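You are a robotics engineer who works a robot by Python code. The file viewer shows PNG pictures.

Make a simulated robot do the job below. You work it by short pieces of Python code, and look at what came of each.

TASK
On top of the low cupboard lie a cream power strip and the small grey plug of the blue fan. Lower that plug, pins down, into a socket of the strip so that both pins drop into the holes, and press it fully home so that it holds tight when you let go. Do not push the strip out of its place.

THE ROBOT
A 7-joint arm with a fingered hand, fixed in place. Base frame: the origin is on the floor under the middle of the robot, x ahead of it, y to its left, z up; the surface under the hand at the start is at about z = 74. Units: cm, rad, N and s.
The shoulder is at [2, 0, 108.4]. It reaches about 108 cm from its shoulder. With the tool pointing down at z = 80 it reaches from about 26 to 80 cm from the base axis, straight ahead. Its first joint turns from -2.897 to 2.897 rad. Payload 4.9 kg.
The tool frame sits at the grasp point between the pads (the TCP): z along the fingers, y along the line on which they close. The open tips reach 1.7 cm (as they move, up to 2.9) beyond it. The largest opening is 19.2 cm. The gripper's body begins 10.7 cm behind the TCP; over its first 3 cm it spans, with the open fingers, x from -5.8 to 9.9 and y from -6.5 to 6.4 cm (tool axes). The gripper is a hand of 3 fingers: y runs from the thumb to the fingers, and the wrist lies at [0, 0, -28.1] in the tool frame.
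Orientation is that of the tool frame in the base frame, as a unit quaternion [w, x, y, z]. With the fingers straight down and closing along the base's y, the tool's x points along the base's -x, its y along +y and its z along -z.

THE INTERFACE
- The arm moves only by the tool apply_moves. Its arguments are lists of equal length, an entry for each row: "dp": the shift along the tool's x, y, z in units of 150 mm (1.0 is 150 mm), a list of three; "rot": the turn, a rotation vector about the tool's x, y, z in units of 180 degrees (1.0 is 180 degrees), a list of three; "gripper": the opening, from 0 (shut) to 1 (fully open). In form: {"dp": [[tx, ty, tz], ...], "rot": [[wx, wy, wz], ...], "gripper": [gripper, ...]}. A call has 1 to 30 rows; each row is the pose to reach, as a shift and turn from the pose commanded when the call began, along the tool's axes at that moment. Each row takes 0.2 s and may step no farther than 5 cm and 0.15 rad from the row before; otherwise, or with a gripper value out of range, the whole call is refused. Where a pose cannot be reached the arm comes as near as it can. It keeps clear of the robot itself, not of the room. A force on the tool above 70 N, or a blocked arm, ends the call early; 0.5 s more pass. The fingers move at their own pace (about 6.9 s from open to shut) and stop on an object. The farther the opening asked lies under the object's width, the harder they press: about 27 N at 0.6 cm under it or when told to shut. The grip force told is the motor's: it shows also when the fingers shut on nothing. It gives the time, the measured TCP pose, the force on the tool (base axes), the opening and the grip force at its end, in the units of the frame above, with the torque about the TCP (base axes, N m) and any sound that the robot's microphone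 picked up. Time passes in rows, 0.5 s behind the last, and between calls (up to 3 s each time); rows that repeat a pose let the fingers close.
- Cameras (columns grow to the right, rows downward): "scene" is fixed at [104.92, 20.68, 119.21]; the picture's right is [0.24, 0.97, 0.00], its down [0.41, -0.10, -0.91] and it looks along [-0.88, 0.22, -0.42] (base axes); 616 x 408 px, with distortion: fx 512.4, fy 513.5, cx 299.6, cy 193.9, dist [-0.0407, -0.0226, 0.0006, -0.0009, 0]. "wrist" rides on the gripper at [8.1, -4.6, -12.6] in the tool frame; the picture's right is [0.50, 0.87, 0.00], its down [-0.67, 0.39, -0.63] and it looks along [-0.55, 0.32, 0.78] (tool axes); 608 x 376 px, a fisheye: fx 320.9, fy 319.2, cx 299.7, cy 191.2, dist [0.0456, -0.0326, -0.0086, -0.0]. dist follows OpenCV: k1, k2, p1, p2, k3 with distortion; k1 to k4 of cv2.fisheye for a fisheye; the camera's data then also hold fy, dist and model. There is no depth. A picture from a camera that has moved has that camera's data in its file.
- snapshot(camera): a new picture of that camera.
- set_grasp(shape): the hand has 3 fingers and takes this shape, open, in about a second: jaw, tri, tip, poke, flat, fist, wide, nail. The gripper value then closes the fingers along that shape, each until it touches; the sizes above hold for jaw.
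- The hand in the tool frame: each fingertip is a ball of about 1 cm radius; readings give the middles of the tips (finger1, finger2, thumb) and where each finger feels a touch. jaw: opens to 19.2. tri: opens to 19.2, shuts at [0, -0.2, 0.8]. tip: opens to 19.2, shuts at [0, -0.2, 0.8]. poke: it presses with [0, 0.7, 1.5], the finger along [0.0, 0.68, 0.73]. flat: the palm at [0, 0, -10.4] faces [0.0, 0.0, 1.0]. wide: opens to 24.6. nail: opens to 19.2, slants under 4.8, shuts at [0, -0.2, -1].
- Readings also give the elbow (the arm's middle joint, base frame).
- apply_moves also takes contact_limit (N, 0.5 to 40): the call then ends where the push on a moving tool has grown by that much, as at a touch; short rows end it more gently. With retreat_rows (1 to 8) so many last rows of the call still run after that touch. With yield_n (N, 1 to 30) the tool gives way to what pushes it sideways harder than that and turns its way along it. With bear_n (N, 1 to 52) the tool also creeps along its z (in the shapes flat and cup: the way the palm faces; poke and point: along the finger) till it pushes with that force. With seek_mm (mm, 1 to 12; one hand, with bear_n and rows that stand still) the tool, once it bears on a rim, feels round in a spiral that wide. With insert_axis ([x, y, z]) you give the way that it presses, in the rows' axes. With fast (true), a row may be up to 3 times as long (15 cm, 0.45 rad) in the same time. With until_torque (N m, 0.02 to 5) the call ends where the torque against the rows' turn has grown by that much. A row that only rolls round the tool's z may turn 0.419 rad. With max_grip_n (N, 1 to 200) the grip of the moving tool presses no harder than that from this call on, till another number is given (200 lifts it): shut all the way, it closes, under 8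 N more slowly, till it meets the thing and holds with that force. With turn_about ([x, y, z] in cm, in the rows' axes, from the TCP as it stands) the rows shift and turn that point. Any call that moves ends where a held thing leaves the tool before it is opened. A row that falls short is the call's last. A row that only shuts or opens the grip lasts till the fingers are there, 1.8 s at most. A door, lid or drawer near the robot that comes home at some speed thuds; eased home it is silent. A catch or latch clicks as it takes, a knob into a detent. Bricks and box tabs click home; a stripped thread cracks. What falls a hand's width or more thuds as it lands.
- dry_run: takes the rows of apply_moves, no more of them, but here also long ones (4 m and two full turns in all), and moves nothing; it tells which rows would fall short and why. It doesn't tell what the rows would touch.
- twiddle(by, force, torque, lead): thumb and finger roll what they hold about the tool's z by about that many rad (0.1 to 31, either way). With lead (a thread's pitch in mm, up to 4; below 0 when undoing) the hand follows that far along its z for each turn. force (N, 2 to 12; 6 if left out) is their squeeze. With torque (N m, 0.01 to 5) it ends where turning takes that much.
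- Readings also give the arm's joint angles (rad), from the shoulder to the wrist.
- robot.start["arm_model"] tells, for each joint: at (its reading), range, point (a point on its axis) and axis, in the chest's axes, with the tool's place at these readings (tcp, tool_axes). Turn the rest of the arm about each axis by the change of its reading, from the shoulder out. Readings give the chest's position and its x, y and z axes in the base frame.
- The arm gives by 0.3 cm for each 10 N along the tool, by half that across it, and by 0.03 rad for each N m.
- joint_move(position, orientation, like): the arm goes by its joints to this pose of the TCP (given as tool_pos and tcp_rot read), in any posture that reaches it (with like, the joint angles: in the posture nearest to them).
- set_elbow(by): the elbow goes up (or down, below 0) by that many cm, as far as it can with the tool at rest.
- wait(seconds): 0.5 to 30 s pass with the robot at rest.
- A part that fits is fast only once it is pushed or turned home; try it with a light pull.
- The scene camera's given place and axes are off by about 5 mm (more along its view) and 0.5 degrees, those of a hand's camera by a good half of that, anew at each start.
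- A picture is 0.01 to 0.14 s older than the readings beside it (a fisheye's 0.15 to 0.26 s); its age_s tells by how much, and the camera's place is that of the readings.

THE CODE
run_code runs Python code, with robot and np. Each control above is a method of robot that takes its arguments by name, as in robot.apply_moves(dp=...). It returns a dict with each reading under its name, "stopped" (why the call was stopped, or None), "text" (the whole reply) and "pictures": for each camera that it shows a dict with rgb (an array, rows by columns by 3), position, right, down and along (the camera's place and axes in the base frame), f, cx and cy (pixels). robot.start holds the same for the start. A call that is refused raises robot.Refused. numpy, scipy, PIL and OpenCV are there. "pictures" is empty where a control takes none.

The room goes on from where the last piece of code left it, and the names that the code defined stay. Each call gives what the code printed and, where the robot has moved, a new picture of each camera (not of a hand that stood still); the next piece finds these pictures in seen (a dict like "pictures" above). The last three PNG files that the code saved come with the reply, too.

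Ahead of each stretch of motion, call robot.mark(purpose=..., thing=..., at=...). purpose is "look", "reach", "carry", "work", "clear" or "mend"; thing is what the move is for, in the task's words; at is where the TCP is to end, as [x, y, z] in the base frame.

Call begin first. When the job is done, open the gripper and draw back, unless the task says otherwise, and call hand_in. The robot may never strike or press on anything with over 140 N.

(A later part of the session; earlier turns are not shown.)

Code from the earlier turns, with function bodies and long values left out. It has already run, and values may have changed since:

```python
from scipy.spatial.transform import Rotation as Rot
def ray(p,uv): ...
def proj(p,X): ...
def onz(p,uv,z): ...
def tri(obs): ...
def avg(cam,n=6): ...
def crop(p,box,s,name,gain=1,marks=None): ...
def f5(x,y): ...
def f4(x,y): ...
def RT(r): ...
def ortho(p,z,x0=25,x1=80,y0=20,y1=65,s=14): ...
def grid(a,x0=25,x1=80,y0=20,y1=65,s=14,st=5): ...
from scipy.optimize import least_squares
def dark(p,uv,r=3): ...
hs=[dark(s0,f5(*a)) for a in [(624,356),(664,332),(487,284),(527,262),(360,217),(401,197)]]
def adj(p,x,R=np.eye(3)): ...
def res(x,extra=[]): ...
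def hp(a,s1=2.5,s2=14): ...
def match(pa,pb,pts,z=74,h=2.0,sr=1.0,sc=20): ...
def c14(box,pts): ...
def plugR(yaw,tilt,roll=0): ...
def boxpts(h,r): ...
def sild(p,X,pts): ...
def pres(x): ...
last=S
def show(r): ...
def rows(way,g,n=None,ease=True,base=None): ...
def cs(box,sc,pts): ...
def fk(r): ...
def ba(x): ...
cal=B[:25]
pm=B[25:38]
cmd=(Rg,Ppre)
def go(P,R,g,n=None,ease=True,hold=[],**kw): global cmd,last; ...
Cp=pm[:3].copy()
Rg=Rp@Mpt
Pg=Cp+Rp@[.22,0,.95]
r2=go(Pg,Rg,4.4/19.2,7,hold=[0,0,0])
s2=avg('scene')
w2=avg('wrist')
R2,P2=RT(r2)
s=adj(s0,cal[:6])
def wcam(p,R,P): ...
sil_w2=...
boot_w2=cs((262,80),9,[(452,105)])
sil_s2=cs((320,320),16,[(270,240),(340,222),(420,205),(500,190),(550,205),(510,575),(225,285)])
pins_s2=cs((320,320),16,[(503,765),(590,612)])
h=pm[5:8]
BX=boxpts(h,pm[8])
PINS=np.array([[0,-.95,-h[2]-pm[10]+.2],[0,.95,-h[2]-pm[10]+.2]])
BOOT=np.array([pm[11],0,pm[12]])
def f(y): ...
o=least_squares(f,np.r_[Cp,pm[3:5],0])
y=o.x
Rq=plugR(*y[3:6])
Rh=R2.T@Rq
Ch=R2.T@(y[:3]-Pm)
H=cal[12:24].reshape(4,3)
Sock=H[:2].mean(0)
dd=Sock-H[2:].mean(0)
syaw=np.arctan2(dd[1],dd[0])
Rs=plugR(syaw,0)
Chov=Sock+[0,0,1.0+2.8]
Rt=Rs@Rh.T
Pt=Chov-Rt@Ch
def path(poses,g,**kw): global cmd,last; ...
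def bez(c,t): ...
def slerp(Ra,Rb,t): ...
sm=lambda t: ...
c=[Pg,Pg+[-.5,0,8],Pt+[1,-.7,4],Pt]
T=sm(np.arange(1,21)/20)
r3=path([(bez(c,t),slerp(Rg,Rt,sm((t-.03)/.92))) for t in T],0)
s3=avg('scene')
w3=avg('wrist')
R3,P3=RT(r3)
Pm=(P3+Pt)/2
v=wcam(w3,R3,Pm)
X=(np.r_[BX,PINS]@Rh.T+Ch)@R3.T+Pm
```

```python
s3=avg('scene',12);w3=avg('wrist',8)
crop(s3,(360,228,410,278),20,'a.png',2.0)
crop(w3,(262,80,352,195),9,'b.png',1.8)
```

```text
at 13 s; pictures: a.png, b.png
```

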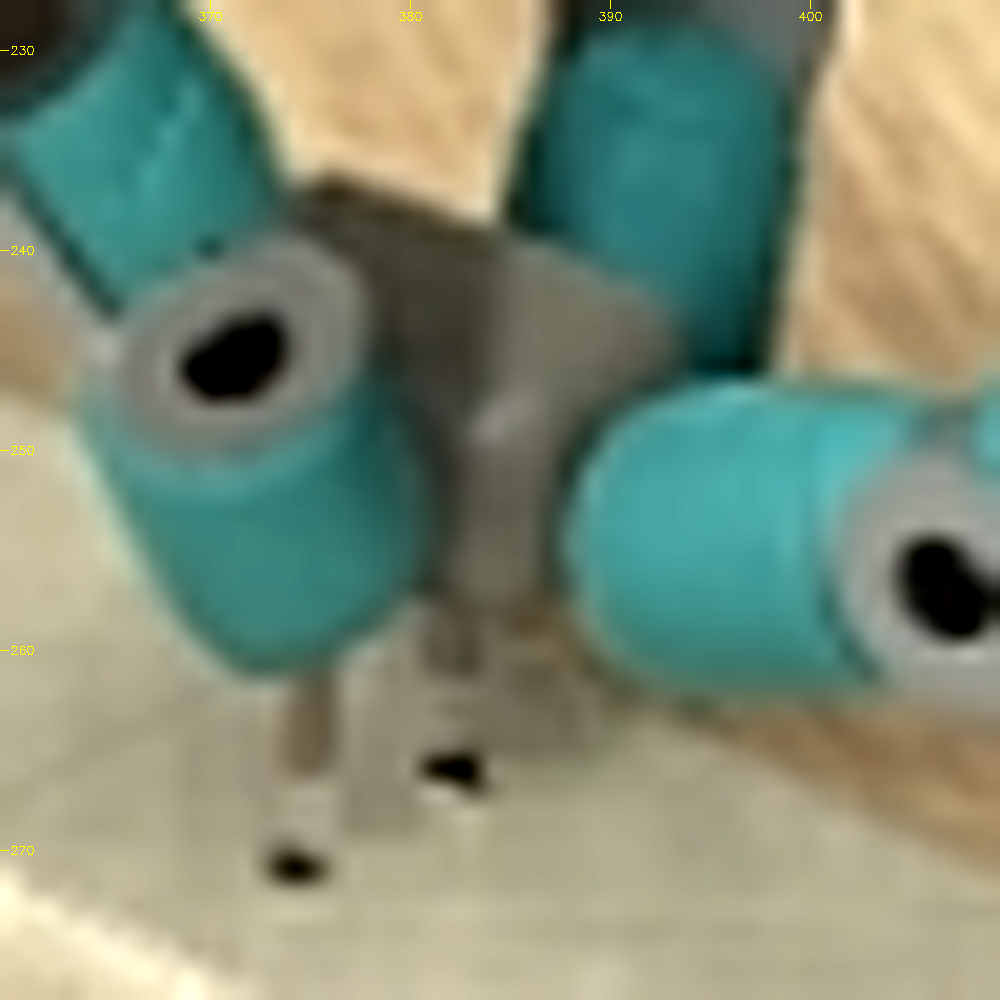

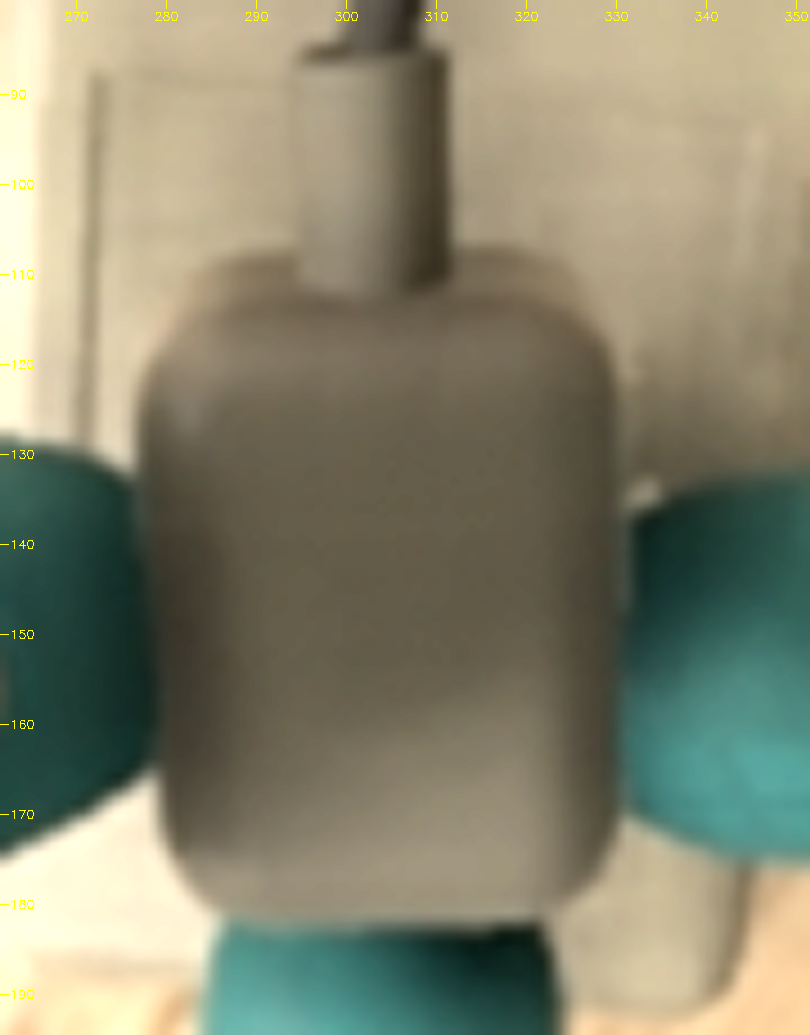

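```python
sil_w3=cs((262,80),9,[(190,275),(240,254),(285,250),(480,246),(530,252),(575,280),(612,360),(621,440),(622,560),(621,700),(620,810),(605,870),(560,912),(490,925),(400,925),(290,922),(220,913),(180,875),(160,810),(152,700),(143,560),(137,440),(148,365)])
boot_w3=cs((262,80),9,[(372,68)])
sil_s3=cs((360,228),20,[(330,173),(400,192),(480,218),(560,243),(630,280),(680,340),(490,605)])
pins_s3=cs((360,228),20,[(308,746),(451,648)])
hw3=np.array([cs((220,20),6,[(466,60)])[0],dark(w3,(331,32),7)]);print(hw3)
v0=wcam(w3,R3,(P3+Pt)/2)
def f(y):
    R=plugR(*y[3:6]);C=y[:3];X=BX@R.T+C;v=adj(v0,y[6:12])
    return np.r_[sild(s,X,sil_s3)/.5,sild(v,X,sil_w3)/.5,((proj(s,PINS@R.T+C)-pins_s3)/[.25,.5]).ravel(),(proj(v,R@BOOT+C)-boot_w3).ravel()/[.7,3],(proj(v,H[2:])-hw3).ravel()/.3,y[6:9]/.08,y[9:12]/.0025]
o=least_squares(f,np.r_[Chov,syaw,0,0,np.zeros(6)]);y=o.x;print(o.cost,y[:3],np.degrees(y[3:6]),y[6:],np.sqrt(np.diag(np.linalg.inv(o.jac.T@o.jac))),o.fun,sep='\n')
Rq=plugR(*y[3:6]);Cq=y[:3];v=adj(v0,y[6:12])
print('pins in socket frame',(PINS@Rq.T+Cq-Sock)@Rs)
Rh=cmd[0].T@Rq;Ch=cmd[0].T@(Cq-cmd[1])
print(Ch,'touch in plug',(np.array(r3['touch'])-Ch)@Rh,'tips in plug',(np.array(r3['fingertips'])-Ch)@Rh,sep='\n')
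PL=np.concatenate([PINS+[0,0,k] for k in np.arange(-.2,1.5,.2)])
X=np.r_[BX,PL]@Rq.T+Cq
crop(s3,(360,228,410,278),20,'a.png',2.0,proj(s,X))
crop(w3,(262,80,352,195),9,'b.png',1.8,proj(v,X))
```

```text
[[297.167  29.5  ]
 [331.016  32.363]]
9.213914621818883
[45.362 49.619 80.528]
[33.533  0.069 -0.975]
[ 0.054  0.01   0.023  0.    -0.001  0.   ]
[0.021 0.021 0.033 0.007 0.018 0.02  0.041 0.041 0.048 0.002 0.002 0.002]
[-0.906 -0.551 -0.038  0.568 -0.309 -0.47  -1.464 -0.037  0.49   1.029  0.836 -0.11  -0.882 -1.141 -0.483  0.022  0.129  0.166 -0.169  0.452  1.29
  0.82  -0.42  -0.682 -1.192 -0.067  0.251  0.393  0.135 -1.328  0.104  0.087  0.048 -0.186 -0.288 -1.059 -0.612  0.673  0.669 -0.339  0.671  0.123
  0.288  0.163 -0.534  0.076]
pins in socket frame [[ 0.104 -1.103  1.177]
 [-0.083  0.788  1.145]]
[ 1.156 -0.561  0.62 ]
touch in plug
[[ 0.494  1.329 -0.045]
 [ 1.734  0.011 -0.124]
 [ 0.29  -1.407 -0.108]]
tips in plug
[[ 0.426  2.028 -0.128]
 [ 2.447 -0.034 -0.058]
 [ 0.227 -1.895 -0.092]]
at 13 s; pictures: a.png, b.png
```

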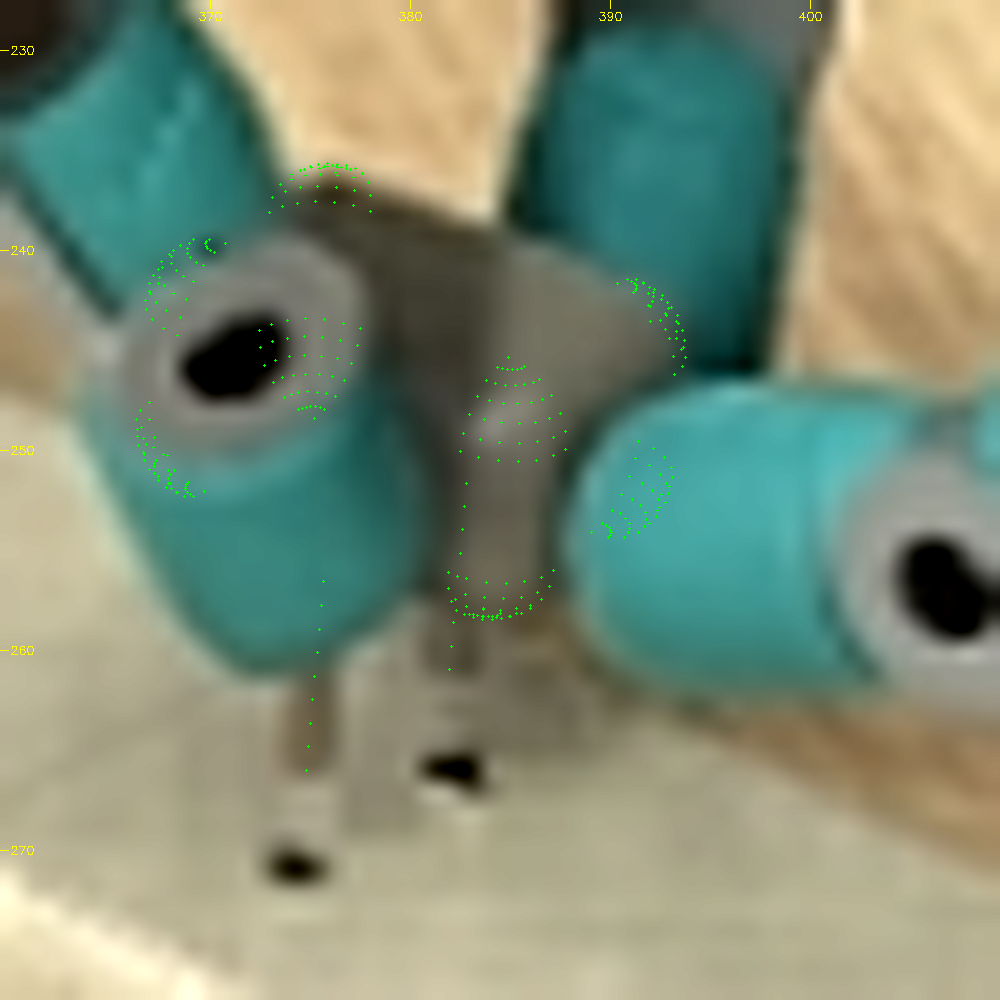

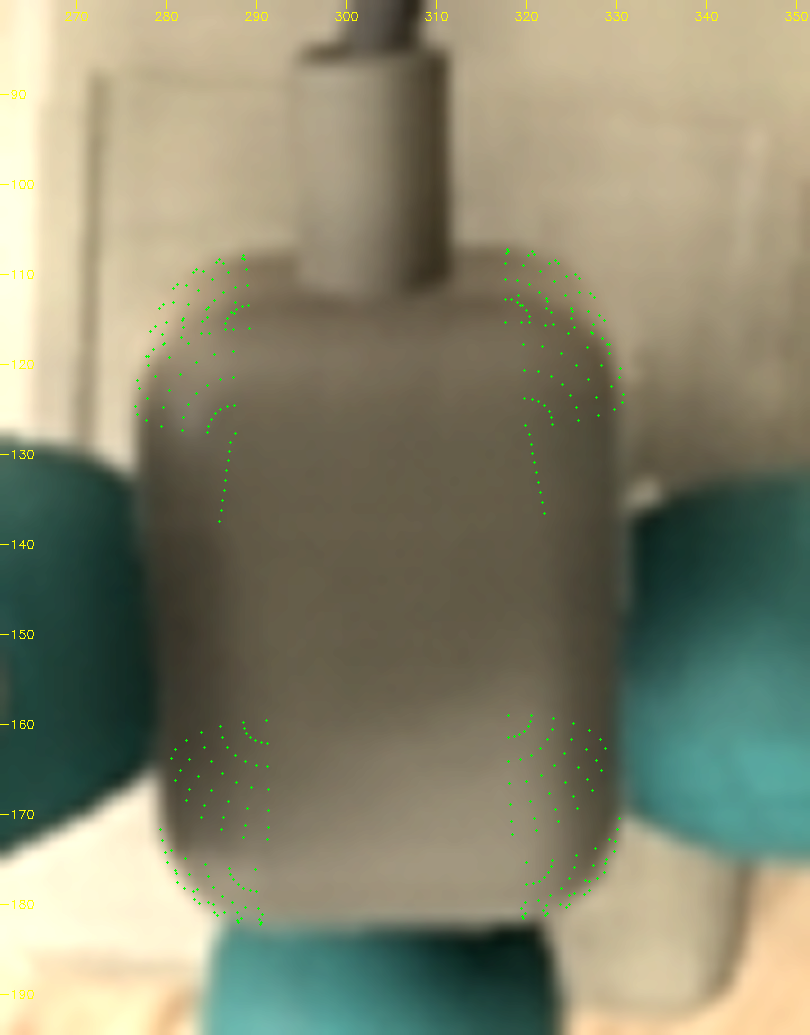

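```python
Rdes=plugR(syaw,0,np.radians(-.3))
def toolfor(C,R): Rt=R@Rh.T;return (C-Rt@Ch,Rt)
poses=[]
for t in(.25,.65,1):
    C=Cq+(Sock+[0,0,2.8+.4]-Cq)*t;poses.append(toolfor(C,slerp(Rq,Rdes,t)))
for z in np.arange(.27,-.75,-.13): poses.append(toolfor(Sock+[0,0,2.8+z],Rdes))
robot.mark(purpose='work',thing='grey plug into the socket of the strip',at=toolfor(Sock+[0,0,1.04],Rdes)[0].round(1).tolist())
print(poses[-1][0])
r4=path(poses,0,contact_limit=4)
s4=avg('scene',8);w4=avg('wrist')
crop(s4,(360,228,410,278),20,'a.png',2.0,proj(s,H))
crop(w4,(220,10,400,200),5,'b.png',1.3)
```

```text
[46.577 50.253 79.288]
every row is in reach
fingertips at the last pose, as now bent (base frame): [[44.7, 51.7, 78.9], [47.4, 50.9, 78.9], [46.3, 48.1, 78.9]]
t: 15.8
tool_pos: [46.48, 50.28, 79.28]
tcp_rot: [-0.083, 0.032, 0.995, -0.051]
ft_force: [0.5, 0.2, -0.4]
moment: [0.01, 0.01, 0.02]
opening: 2.75
grip_force: 18.7
shape: jaw
fingertips: [[1.84, 1.4, 0.65], [-0.92, 0.67, 0.21], [-0.04, -2.05, 0.68]]
touch: [[1.43, 0.76, 0.6], [-0.23, 0.31, 0.41], [0.23, -1.59, 0.74]]
joint angles: [-0.916, 0.984, 0.119, 0.939, 0.077, 1.281, -0.618]
elbow: [22.0, 26.26, 122.75]
joints allow a turn about the tool's z of: [3.491, -2.269]
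chest position: [-0.01, -0.1, 108.41]
chest axes: [[1.0, 0.0, -0.0001], [0.0, 1.0, -0.0001], [0.0001, 0.0001, 1.0]]
at 16 s; pictures: scene, wrist, a.png, b.png
```

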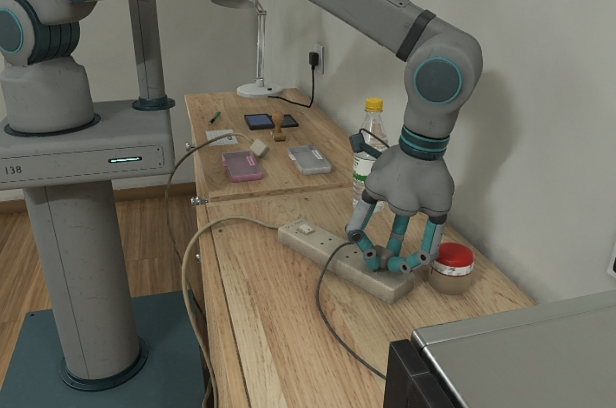

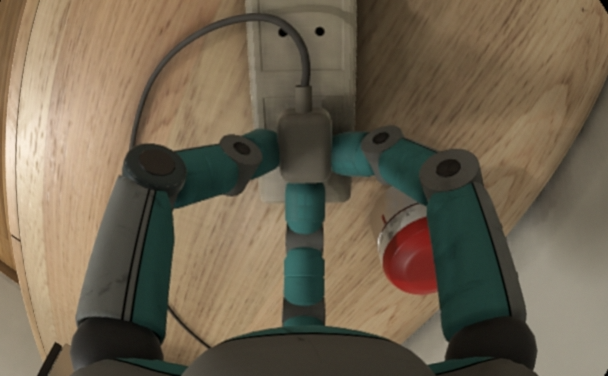

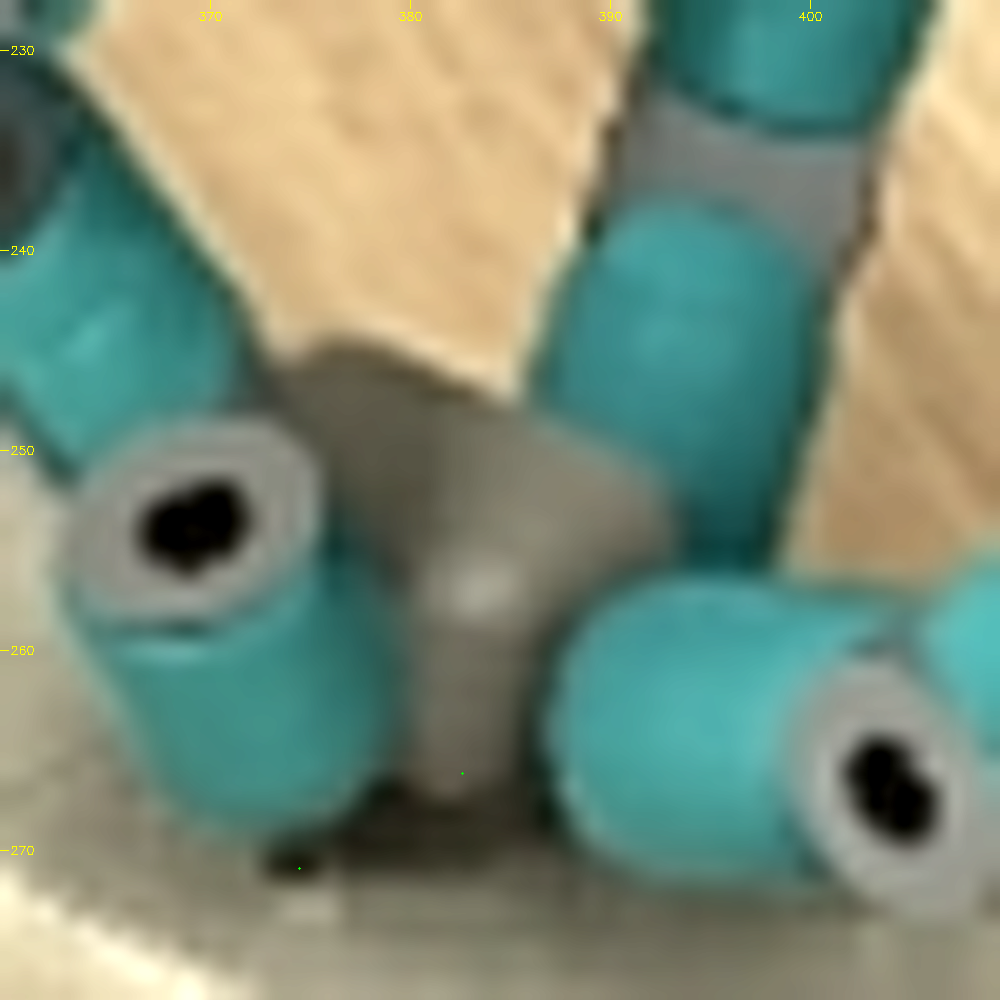

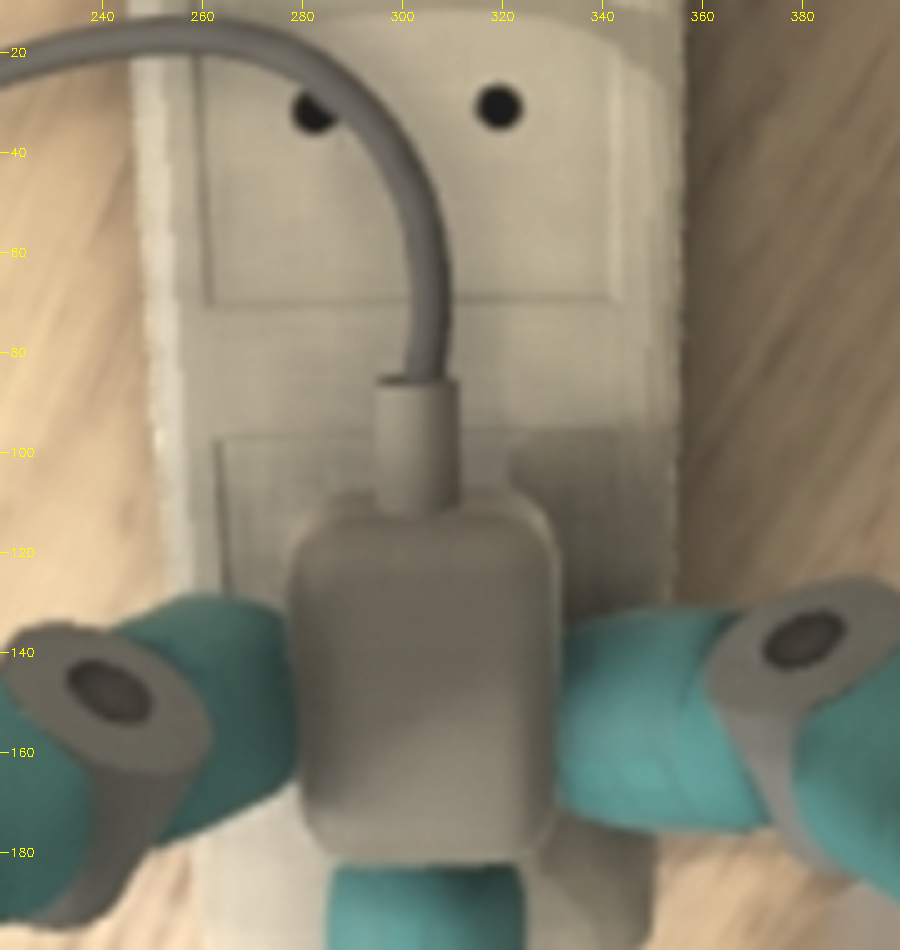

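```python
poses=[toolfor(Sock+[0,0,2.8+z],Rdes) for z in np.arange(-.78,-2.3,-.13)]
r5=path(poses,0,contact_limit=20)
s5=avg('scene',8);w5=avg('wrist')
crop(s5,(355,235,415,290),16,'a.png',2.0,proj(s,BX@Rs.T+Sock+[0,0,h[2]]))
crop(w5,(220,10,400,200),5,'b.png',1.3)
```

```text
every row is in reach
fingertips at the last pose, as now bent (base frame): [[44.7, 51.7, 77.3], [47.4, 50.9, 77.3], [46.3, 48.1, 77.3]]
t: 18.8
tool_pos: [46.61, 50.38, 78.48]
tcp_rot: [-0.084, 0.03, 0.995, -0.049]
ft_force: [0.5, -1.1, 12.0]
moment: [0.07, 0.14, 0.01]
opening: 2.77
grip_force: 27.4
shape: jaw
fingertips: [[1.78, 1.27, 0.5], [-0.88, 0.75, 0.17], [0.04, -2.1, 0.61]]
touch: [[1.32, 1.02, 0.73], [-0.22, 0.33, 0.26], [0.34, -1.6, 0.78]]
joint angles: [-0.915, 0.997, 0.124, 0.934, 0.082, 1.267, -0.627]
elbow: [22.3, 26.12, 122.86]
joints allow a turn about the tool's z of: [3.491, -2.269]
chest position: [-0.02, -0.11, 108.41]
chest axes: [[1.0, 0.0, 0.0001], [0.0, 1.0, 0.0001], [-0.0001, -0.0001, 1.0]]
at 19 s; pictures: scene, wrist, a.png, b.png
```

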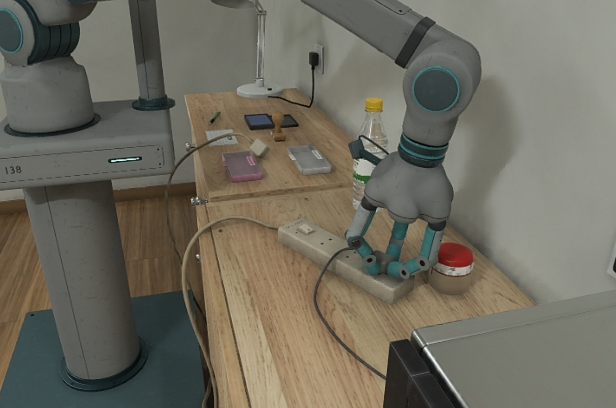

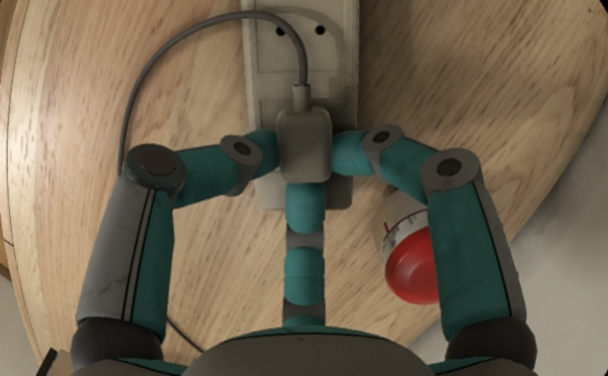

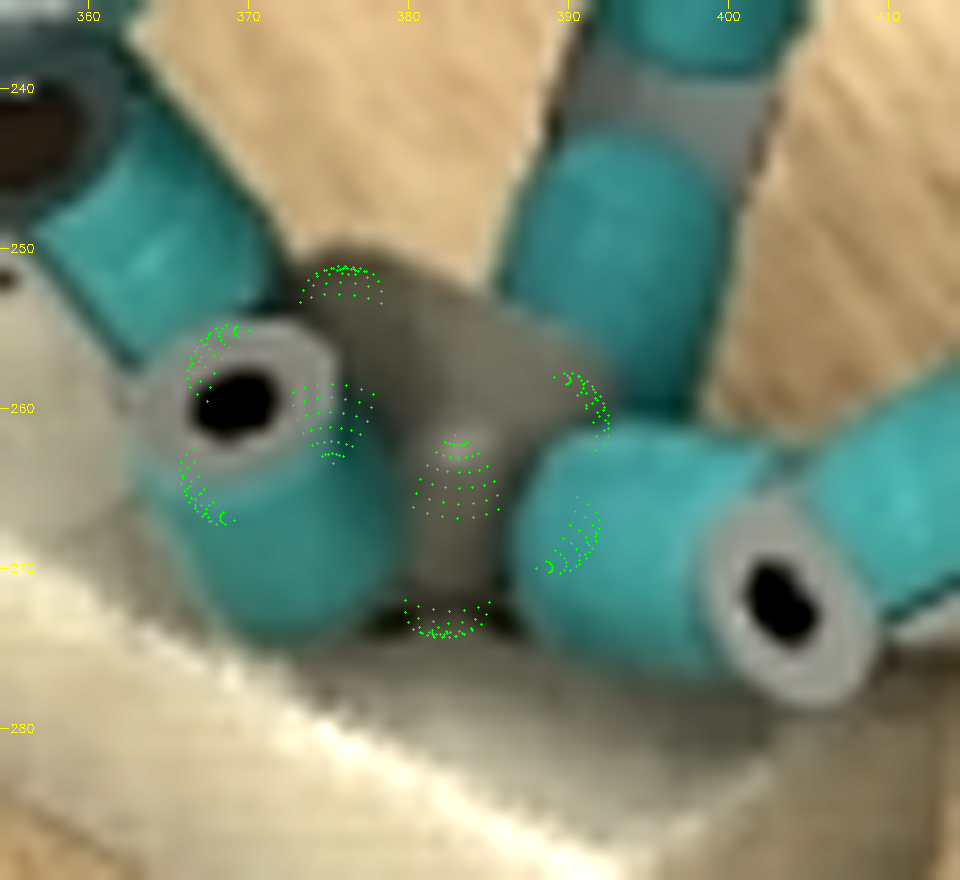

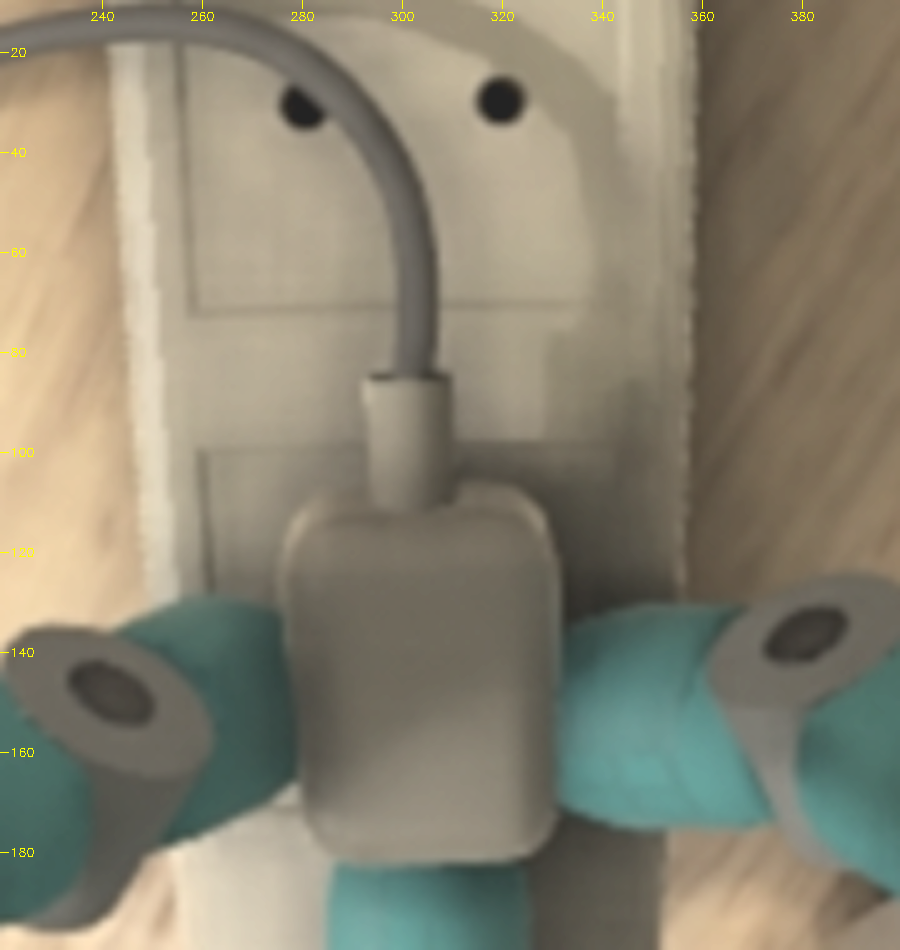

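```python
R5,P5=RT(r5);ax=(R5.T@[0,0,-1.]).tolist()
n=8
r6=last=robot.apply_moves(dp=[[0,0,0]]*n,rot=[[0,0,0]]*n,gripper=[0]*n,bear_n=30,insert_axis=ax);show(r6)
s6=avg('scene',8);w6=avg('wrist')
crop(s6,(355,235,415,290),16,'a.png',2.0,proj(s,BX@Rs.T+Sock+[0,0,h[2]]))
crop(w6,(220,10,400,200),5,'b.png',1.3)
R6,P6=RT(r6);print(np.array(r6['fingertips'])@R6.T+P6)
```

```text
t: 20.6
tool_pos: [46.79, 50.46, 78.23]
tcp_rot: [-0.084, 0.029, 0.995, -0.051]
ft_force: [-5.3, -4.4, 29.7]
mean force: [-4.32, -4.13, 27.45]
moment: [-0.18, 0.27, 0.07]
opening: 2.86
grip_force: 27.3
shape: jaw
fingertips: [[1.79, 1.31, 0.47], [-0.82, 0.54, 0.17], [0.04, -2.1, 0.61]]
touch: [[1.26, 1.17, 0.87], [-0.18, 0.22, 0.21], [0.03, -1.81, 1.0]]
joint angles: [-0.916, 1.011, 0.119, 0.916, 0.079, 1.278, -0.625]
elbow: [22.11, 26.7, 122.07]
joints allow a turn about the tool's z of: [3.491, -2.269]
chest position: [-0.05, -0.13, 108.41]
chest axes: [[1.0, 0.0, 0.0003], [0.0, 1.0, 0.0003], [-0.0003, -0.0003, 1.0]]
[[45.013 51.834 77.924]
 [47.595 50.926 77.871]
 [46.544 48.318 77.862]]
at 21 s; pictures: scene, wrist, a.png, b.png
```

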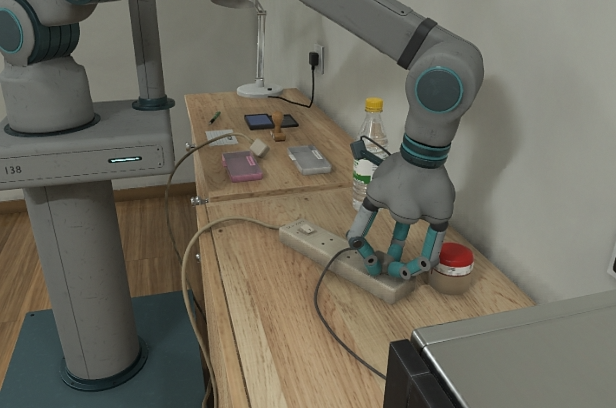

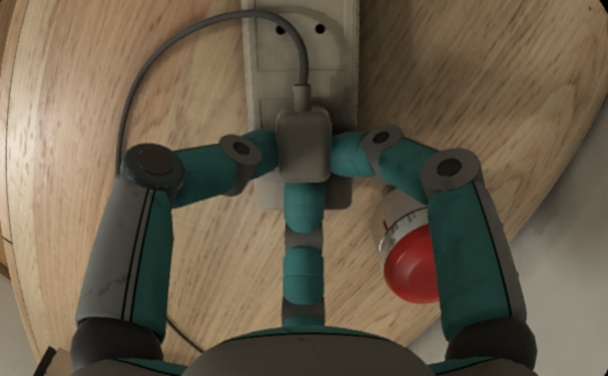

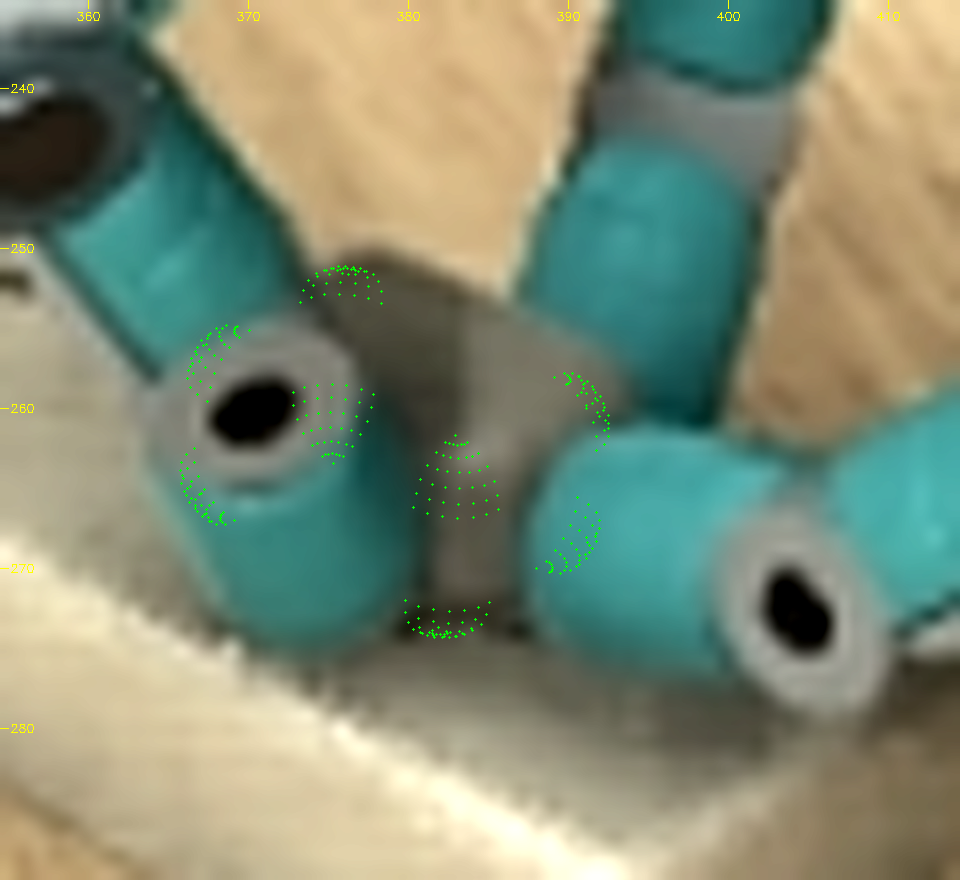

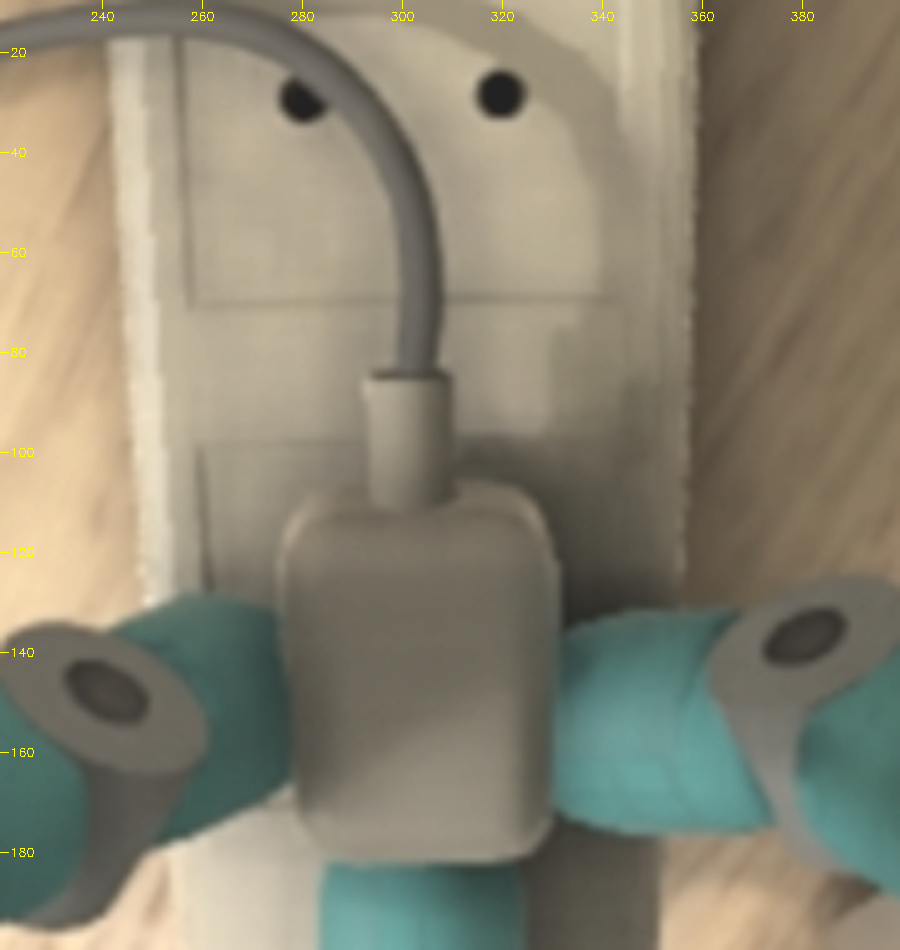

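```python
def rel(steps,g,**kw):
    global last
    R_,_=RT(last)
    last=robot.apply_moves(dp=[(R_.T@np.array(d,float)/15).tolist() for d in steps],rot=[[0,0,0]]*len(steps),gripper=[float(x) for x in (g if np.ndim(g) else [g]*len(steps))],**kw);show(last);return last
robot.mark(purpose='reach',thing='grey plug, a higher grip to press it home',at=[46.7,50.4,78.9])
g=3.6/19.2
r7=rel([[0,0,z] for z in(.35,.7,.85,.95,1.2,1.45,1.55)],[0,0,g,g,g,g,g])
s7=avg('scene',8);w7=avg('wrist')
print([dark(s7,u)-u for u in hs[3:]],[dark(s6,u)-u for u in hs[3:]])
crop(s7,(355,235,415,290),16,'a.png',2.0,proj(s,BX@Rs.T+Sock+[0,0,h[2]]))
crop(w7,(220,10,400,230),5,'b.png',1.3)
R7,P7=RT(r7);print(np.array(r7['fingertips'])@R7.T+P7)
```

```text
t: 22.2
tool_pos: [46.6, 50.45, 78.43]
tcp_rot: [-0.082, 0.032, 0.995, -0.051]
ft_force: [1.9, 0.2, 2.3]
moment: [0.06, 0.0, -0.04]
opening: 3.44
grip_force: 0.0
shape: jaw
fingertips: [[2.03, 1.5, 0.61], [-1.13, 0.7, 0.16], [-0.02, -2.48, 0.72]]
touch: [[1.53, 1.74, 1.45], -, [-0.25, -2.29, 1.46]]
joint angles: [-0.916, 0.995, 0.126, 0.934, 0.079, 1.267, -0.62]
elbow: [22.35, 26.4, 122.48]
joints allow a turn about the tool's z of: [3.491, -2.269]
chest position: [-0.02, -0.1, 108.41]
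chest axes: [[1.0, 0.0, 0.0], [0.0, 1.0, -0.0001], [0.0, 0.0001, 1.0]]
[array([ 0.774, -0.188]), array([0.36 , 0.048]), array([0.346, 0.051])] [array([ 1.231, -7.224]), array([0.906, 0.116]), array([1.198, 0.277])]
[[44.583 52.027 77.996]
 [47.725 51.048 78.018]
 [46.363 47.917 77.985]]
at 22 s; pictures: scene, wrist, a.png, b.png
```

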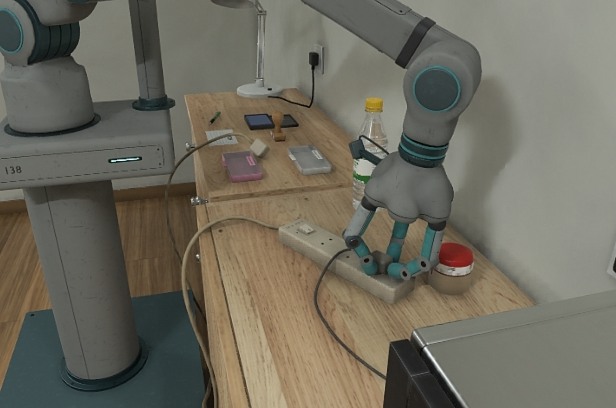

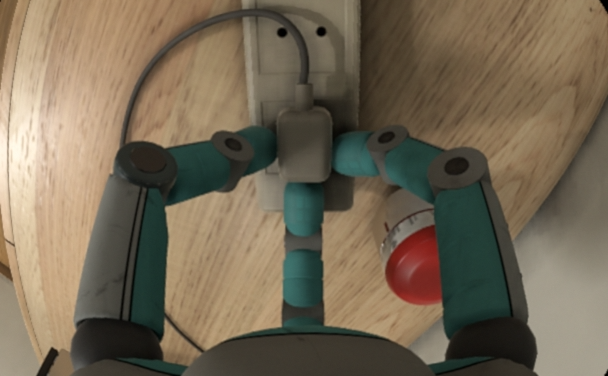

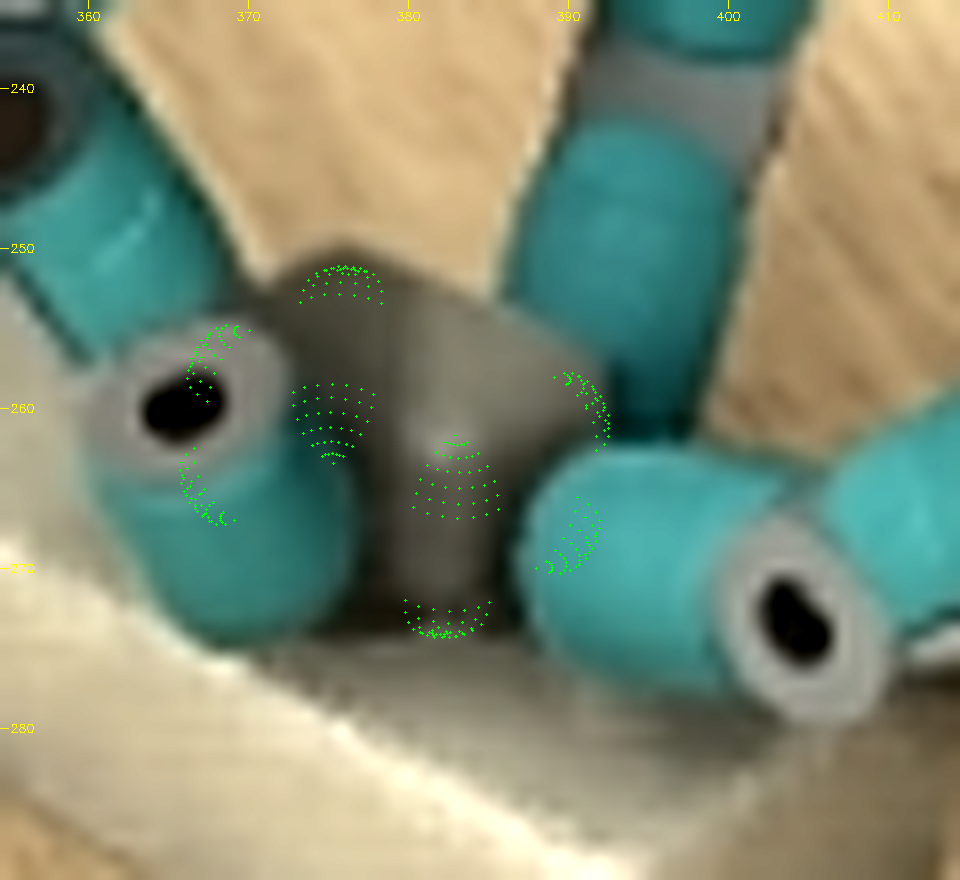

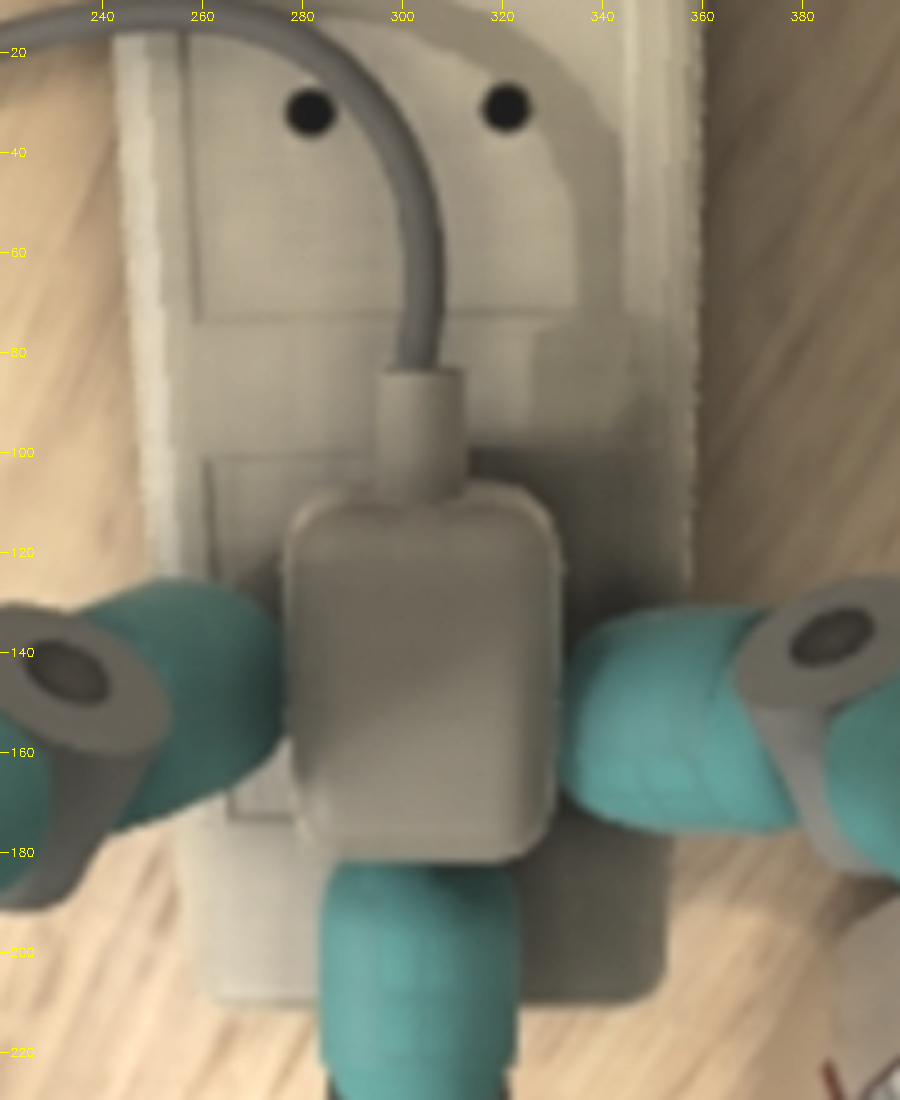

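```python
print(np.array([[1.53,1.74,1.45],[-.25,-2.29,1.46]])@R7.T+P7)
hw7=np.array([dark(w7,(281,32),7),dark(w7,(321,31),7)]);print(hw7)
v0=wcam(w7,R7,P7);print([onz(v0,u,76.76) for u in hw7],np.linalg.norm(onz(v0,hw7[0],76.76)-onz(v0,hw7[1],76.76)))
mid=np.mean([onz(v0,u,76.76) for u in hw7],0);e=onz(v0,hw7[1],76.76)-onz(v0,hw7[0],76.76);ya=np.arctan2(e[1],e[0])-np.pi/2;print(np.degrees(ya))
L=np.linalg.norm(dd)
for nm,gap in(('a.png',0),('b.png',.35)):
    crop(w7,(262,75,352,195),8,nm,1.8,proj(v0,(BX+[L,0,h[2]+gap])@plugR(ya,0).T+mid))
crop(s7,(330,215,440,310),9,'c.png',1.3)
```

```text
[[44.949 52.148 77.066]
 [46.477 48.018 77.202]]
[[282.416  31.316]
 [320.99   31.033]]
[array([40.785, 46.502, 76.76 ]), array([39.95 , 48.152, 76.76 ])] 1.8491028228261508
26.848225985537603
at 22 s; pictures: a.png, b.png, c.png
```

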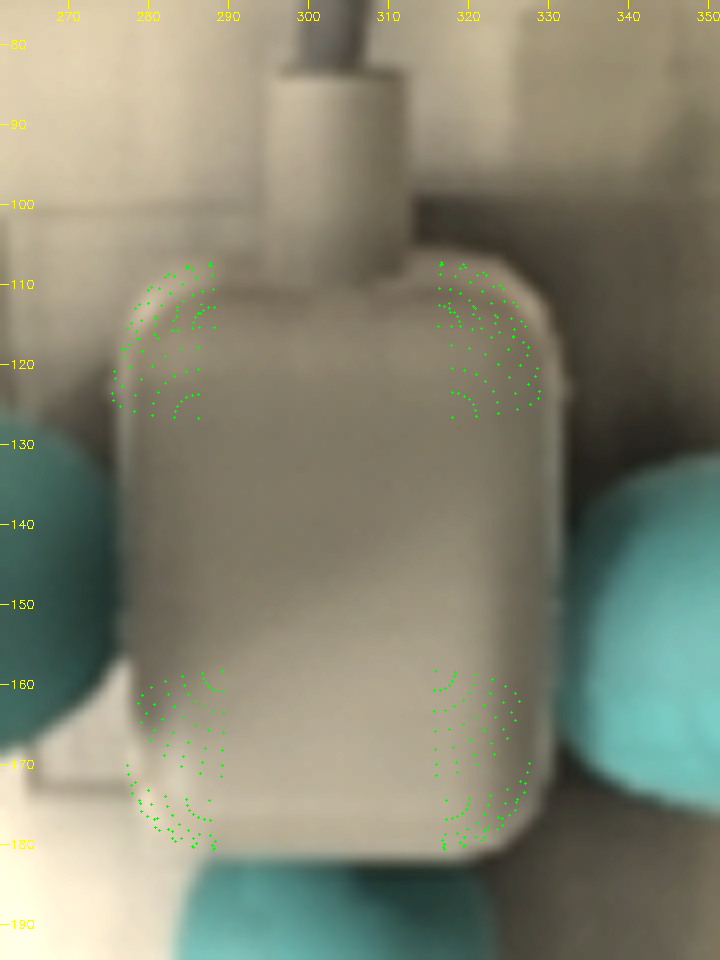

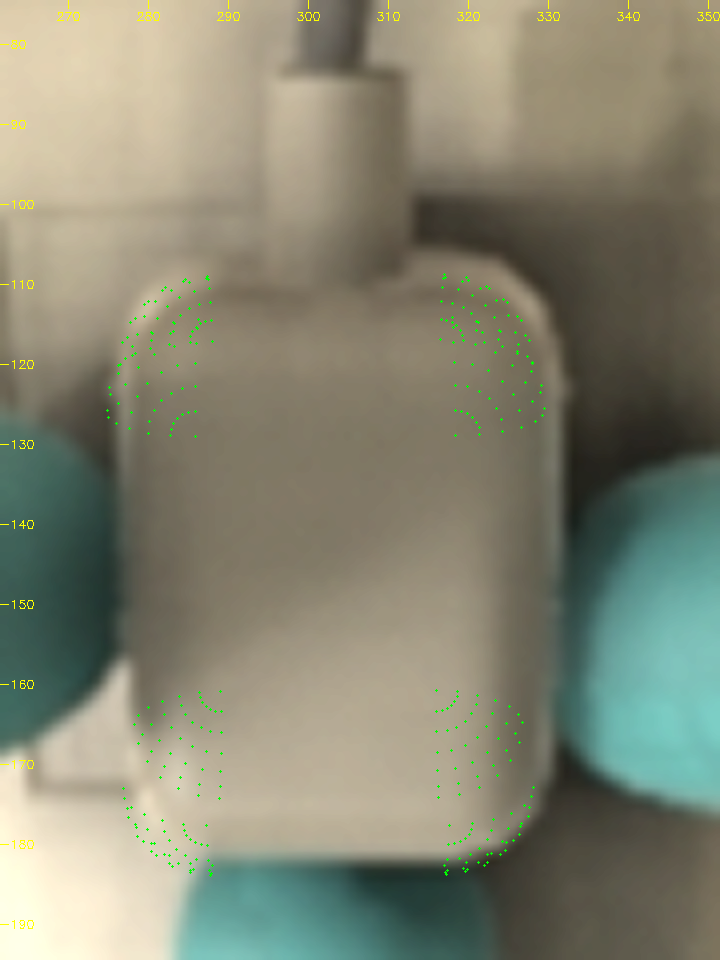

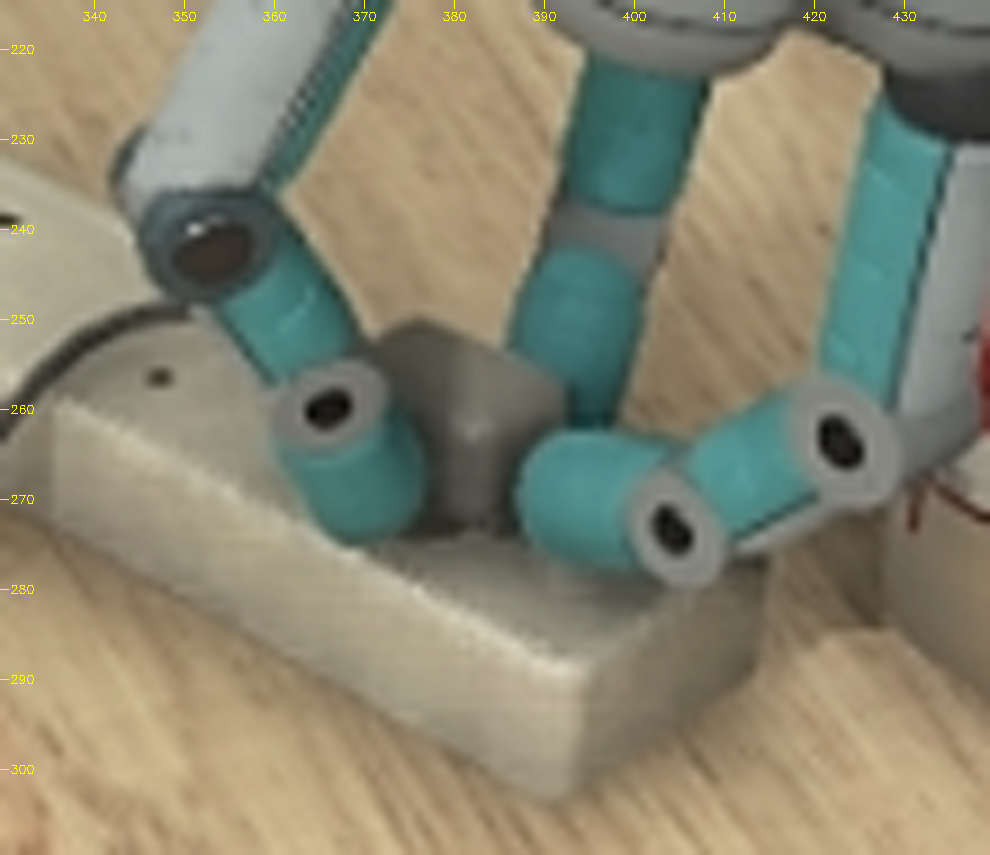

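```python
r8=rel([[.02,0,.25],[.04,0,.55],[.05,0,.7],[.05,0,.7],[.05,0,.7],[.05,0,.7]],[g,g,g,0,0,0])
s8=avg('scene',8);w8=avg('wrist')
print([dark(s8,u)-u for u in hs[4:]])
crop(s8,(355,235,415,290),16,'a.png',2.0,proj(s,BX@Rs.T+Sock+[0,0,h[2]]))
crop(w8,(220,10,400,230),5,'b.png',1.3)
R8,P8=RT(r8);print(np.array(r8['fingertips'])@R8.T+P8)
```

```text
t: 24.9
tool_pos: [46.64, 50.4, 78.99]
tcp_rot: [-0.082, 0.032, 0.995, -0.052]
ft_force: [0.4, 0.5, -0.6]
mean force: [-0.01, -0.07, -0.38]
moment: [0.03, 0.02, -0.01]
opening: 2.41
grip_force: 23.9
shape: jaw
fingertips: [[2.02, 1.34, 0.65], [-0.63, 0.39, 0.5], [-0.02, -2.08, 0.61]]
touch: [[1.72, 0.72, 0.68], [-0.23, 0.16, 0.75], [0.3, -1.42, 0.65]]
joint angles: [-0.916, 0.988, 0.124, 0.937, 0.077, 1.276, -0.62]
elbow: [22.04, 26.1, 122.96]
joints allow a turn about the tool's z of: [3.491, -2.269]
chest position: [-0.01, -0.1, 108.41]
chest axes: [[1.0, 0.0, -0.0001], [0.0, 1.0, -0.0001], [0.0001, 0.0001, 1.0]]
[array([-0.459, -0.525]), array([-0.465, -0.248])]
[[44.617 51.812 78.529]
 [47.199 50.693 78.356]
 [46.444 48.274 78.614]]
at 25 s; pictures: scene, wrist, a.png, b.png
```

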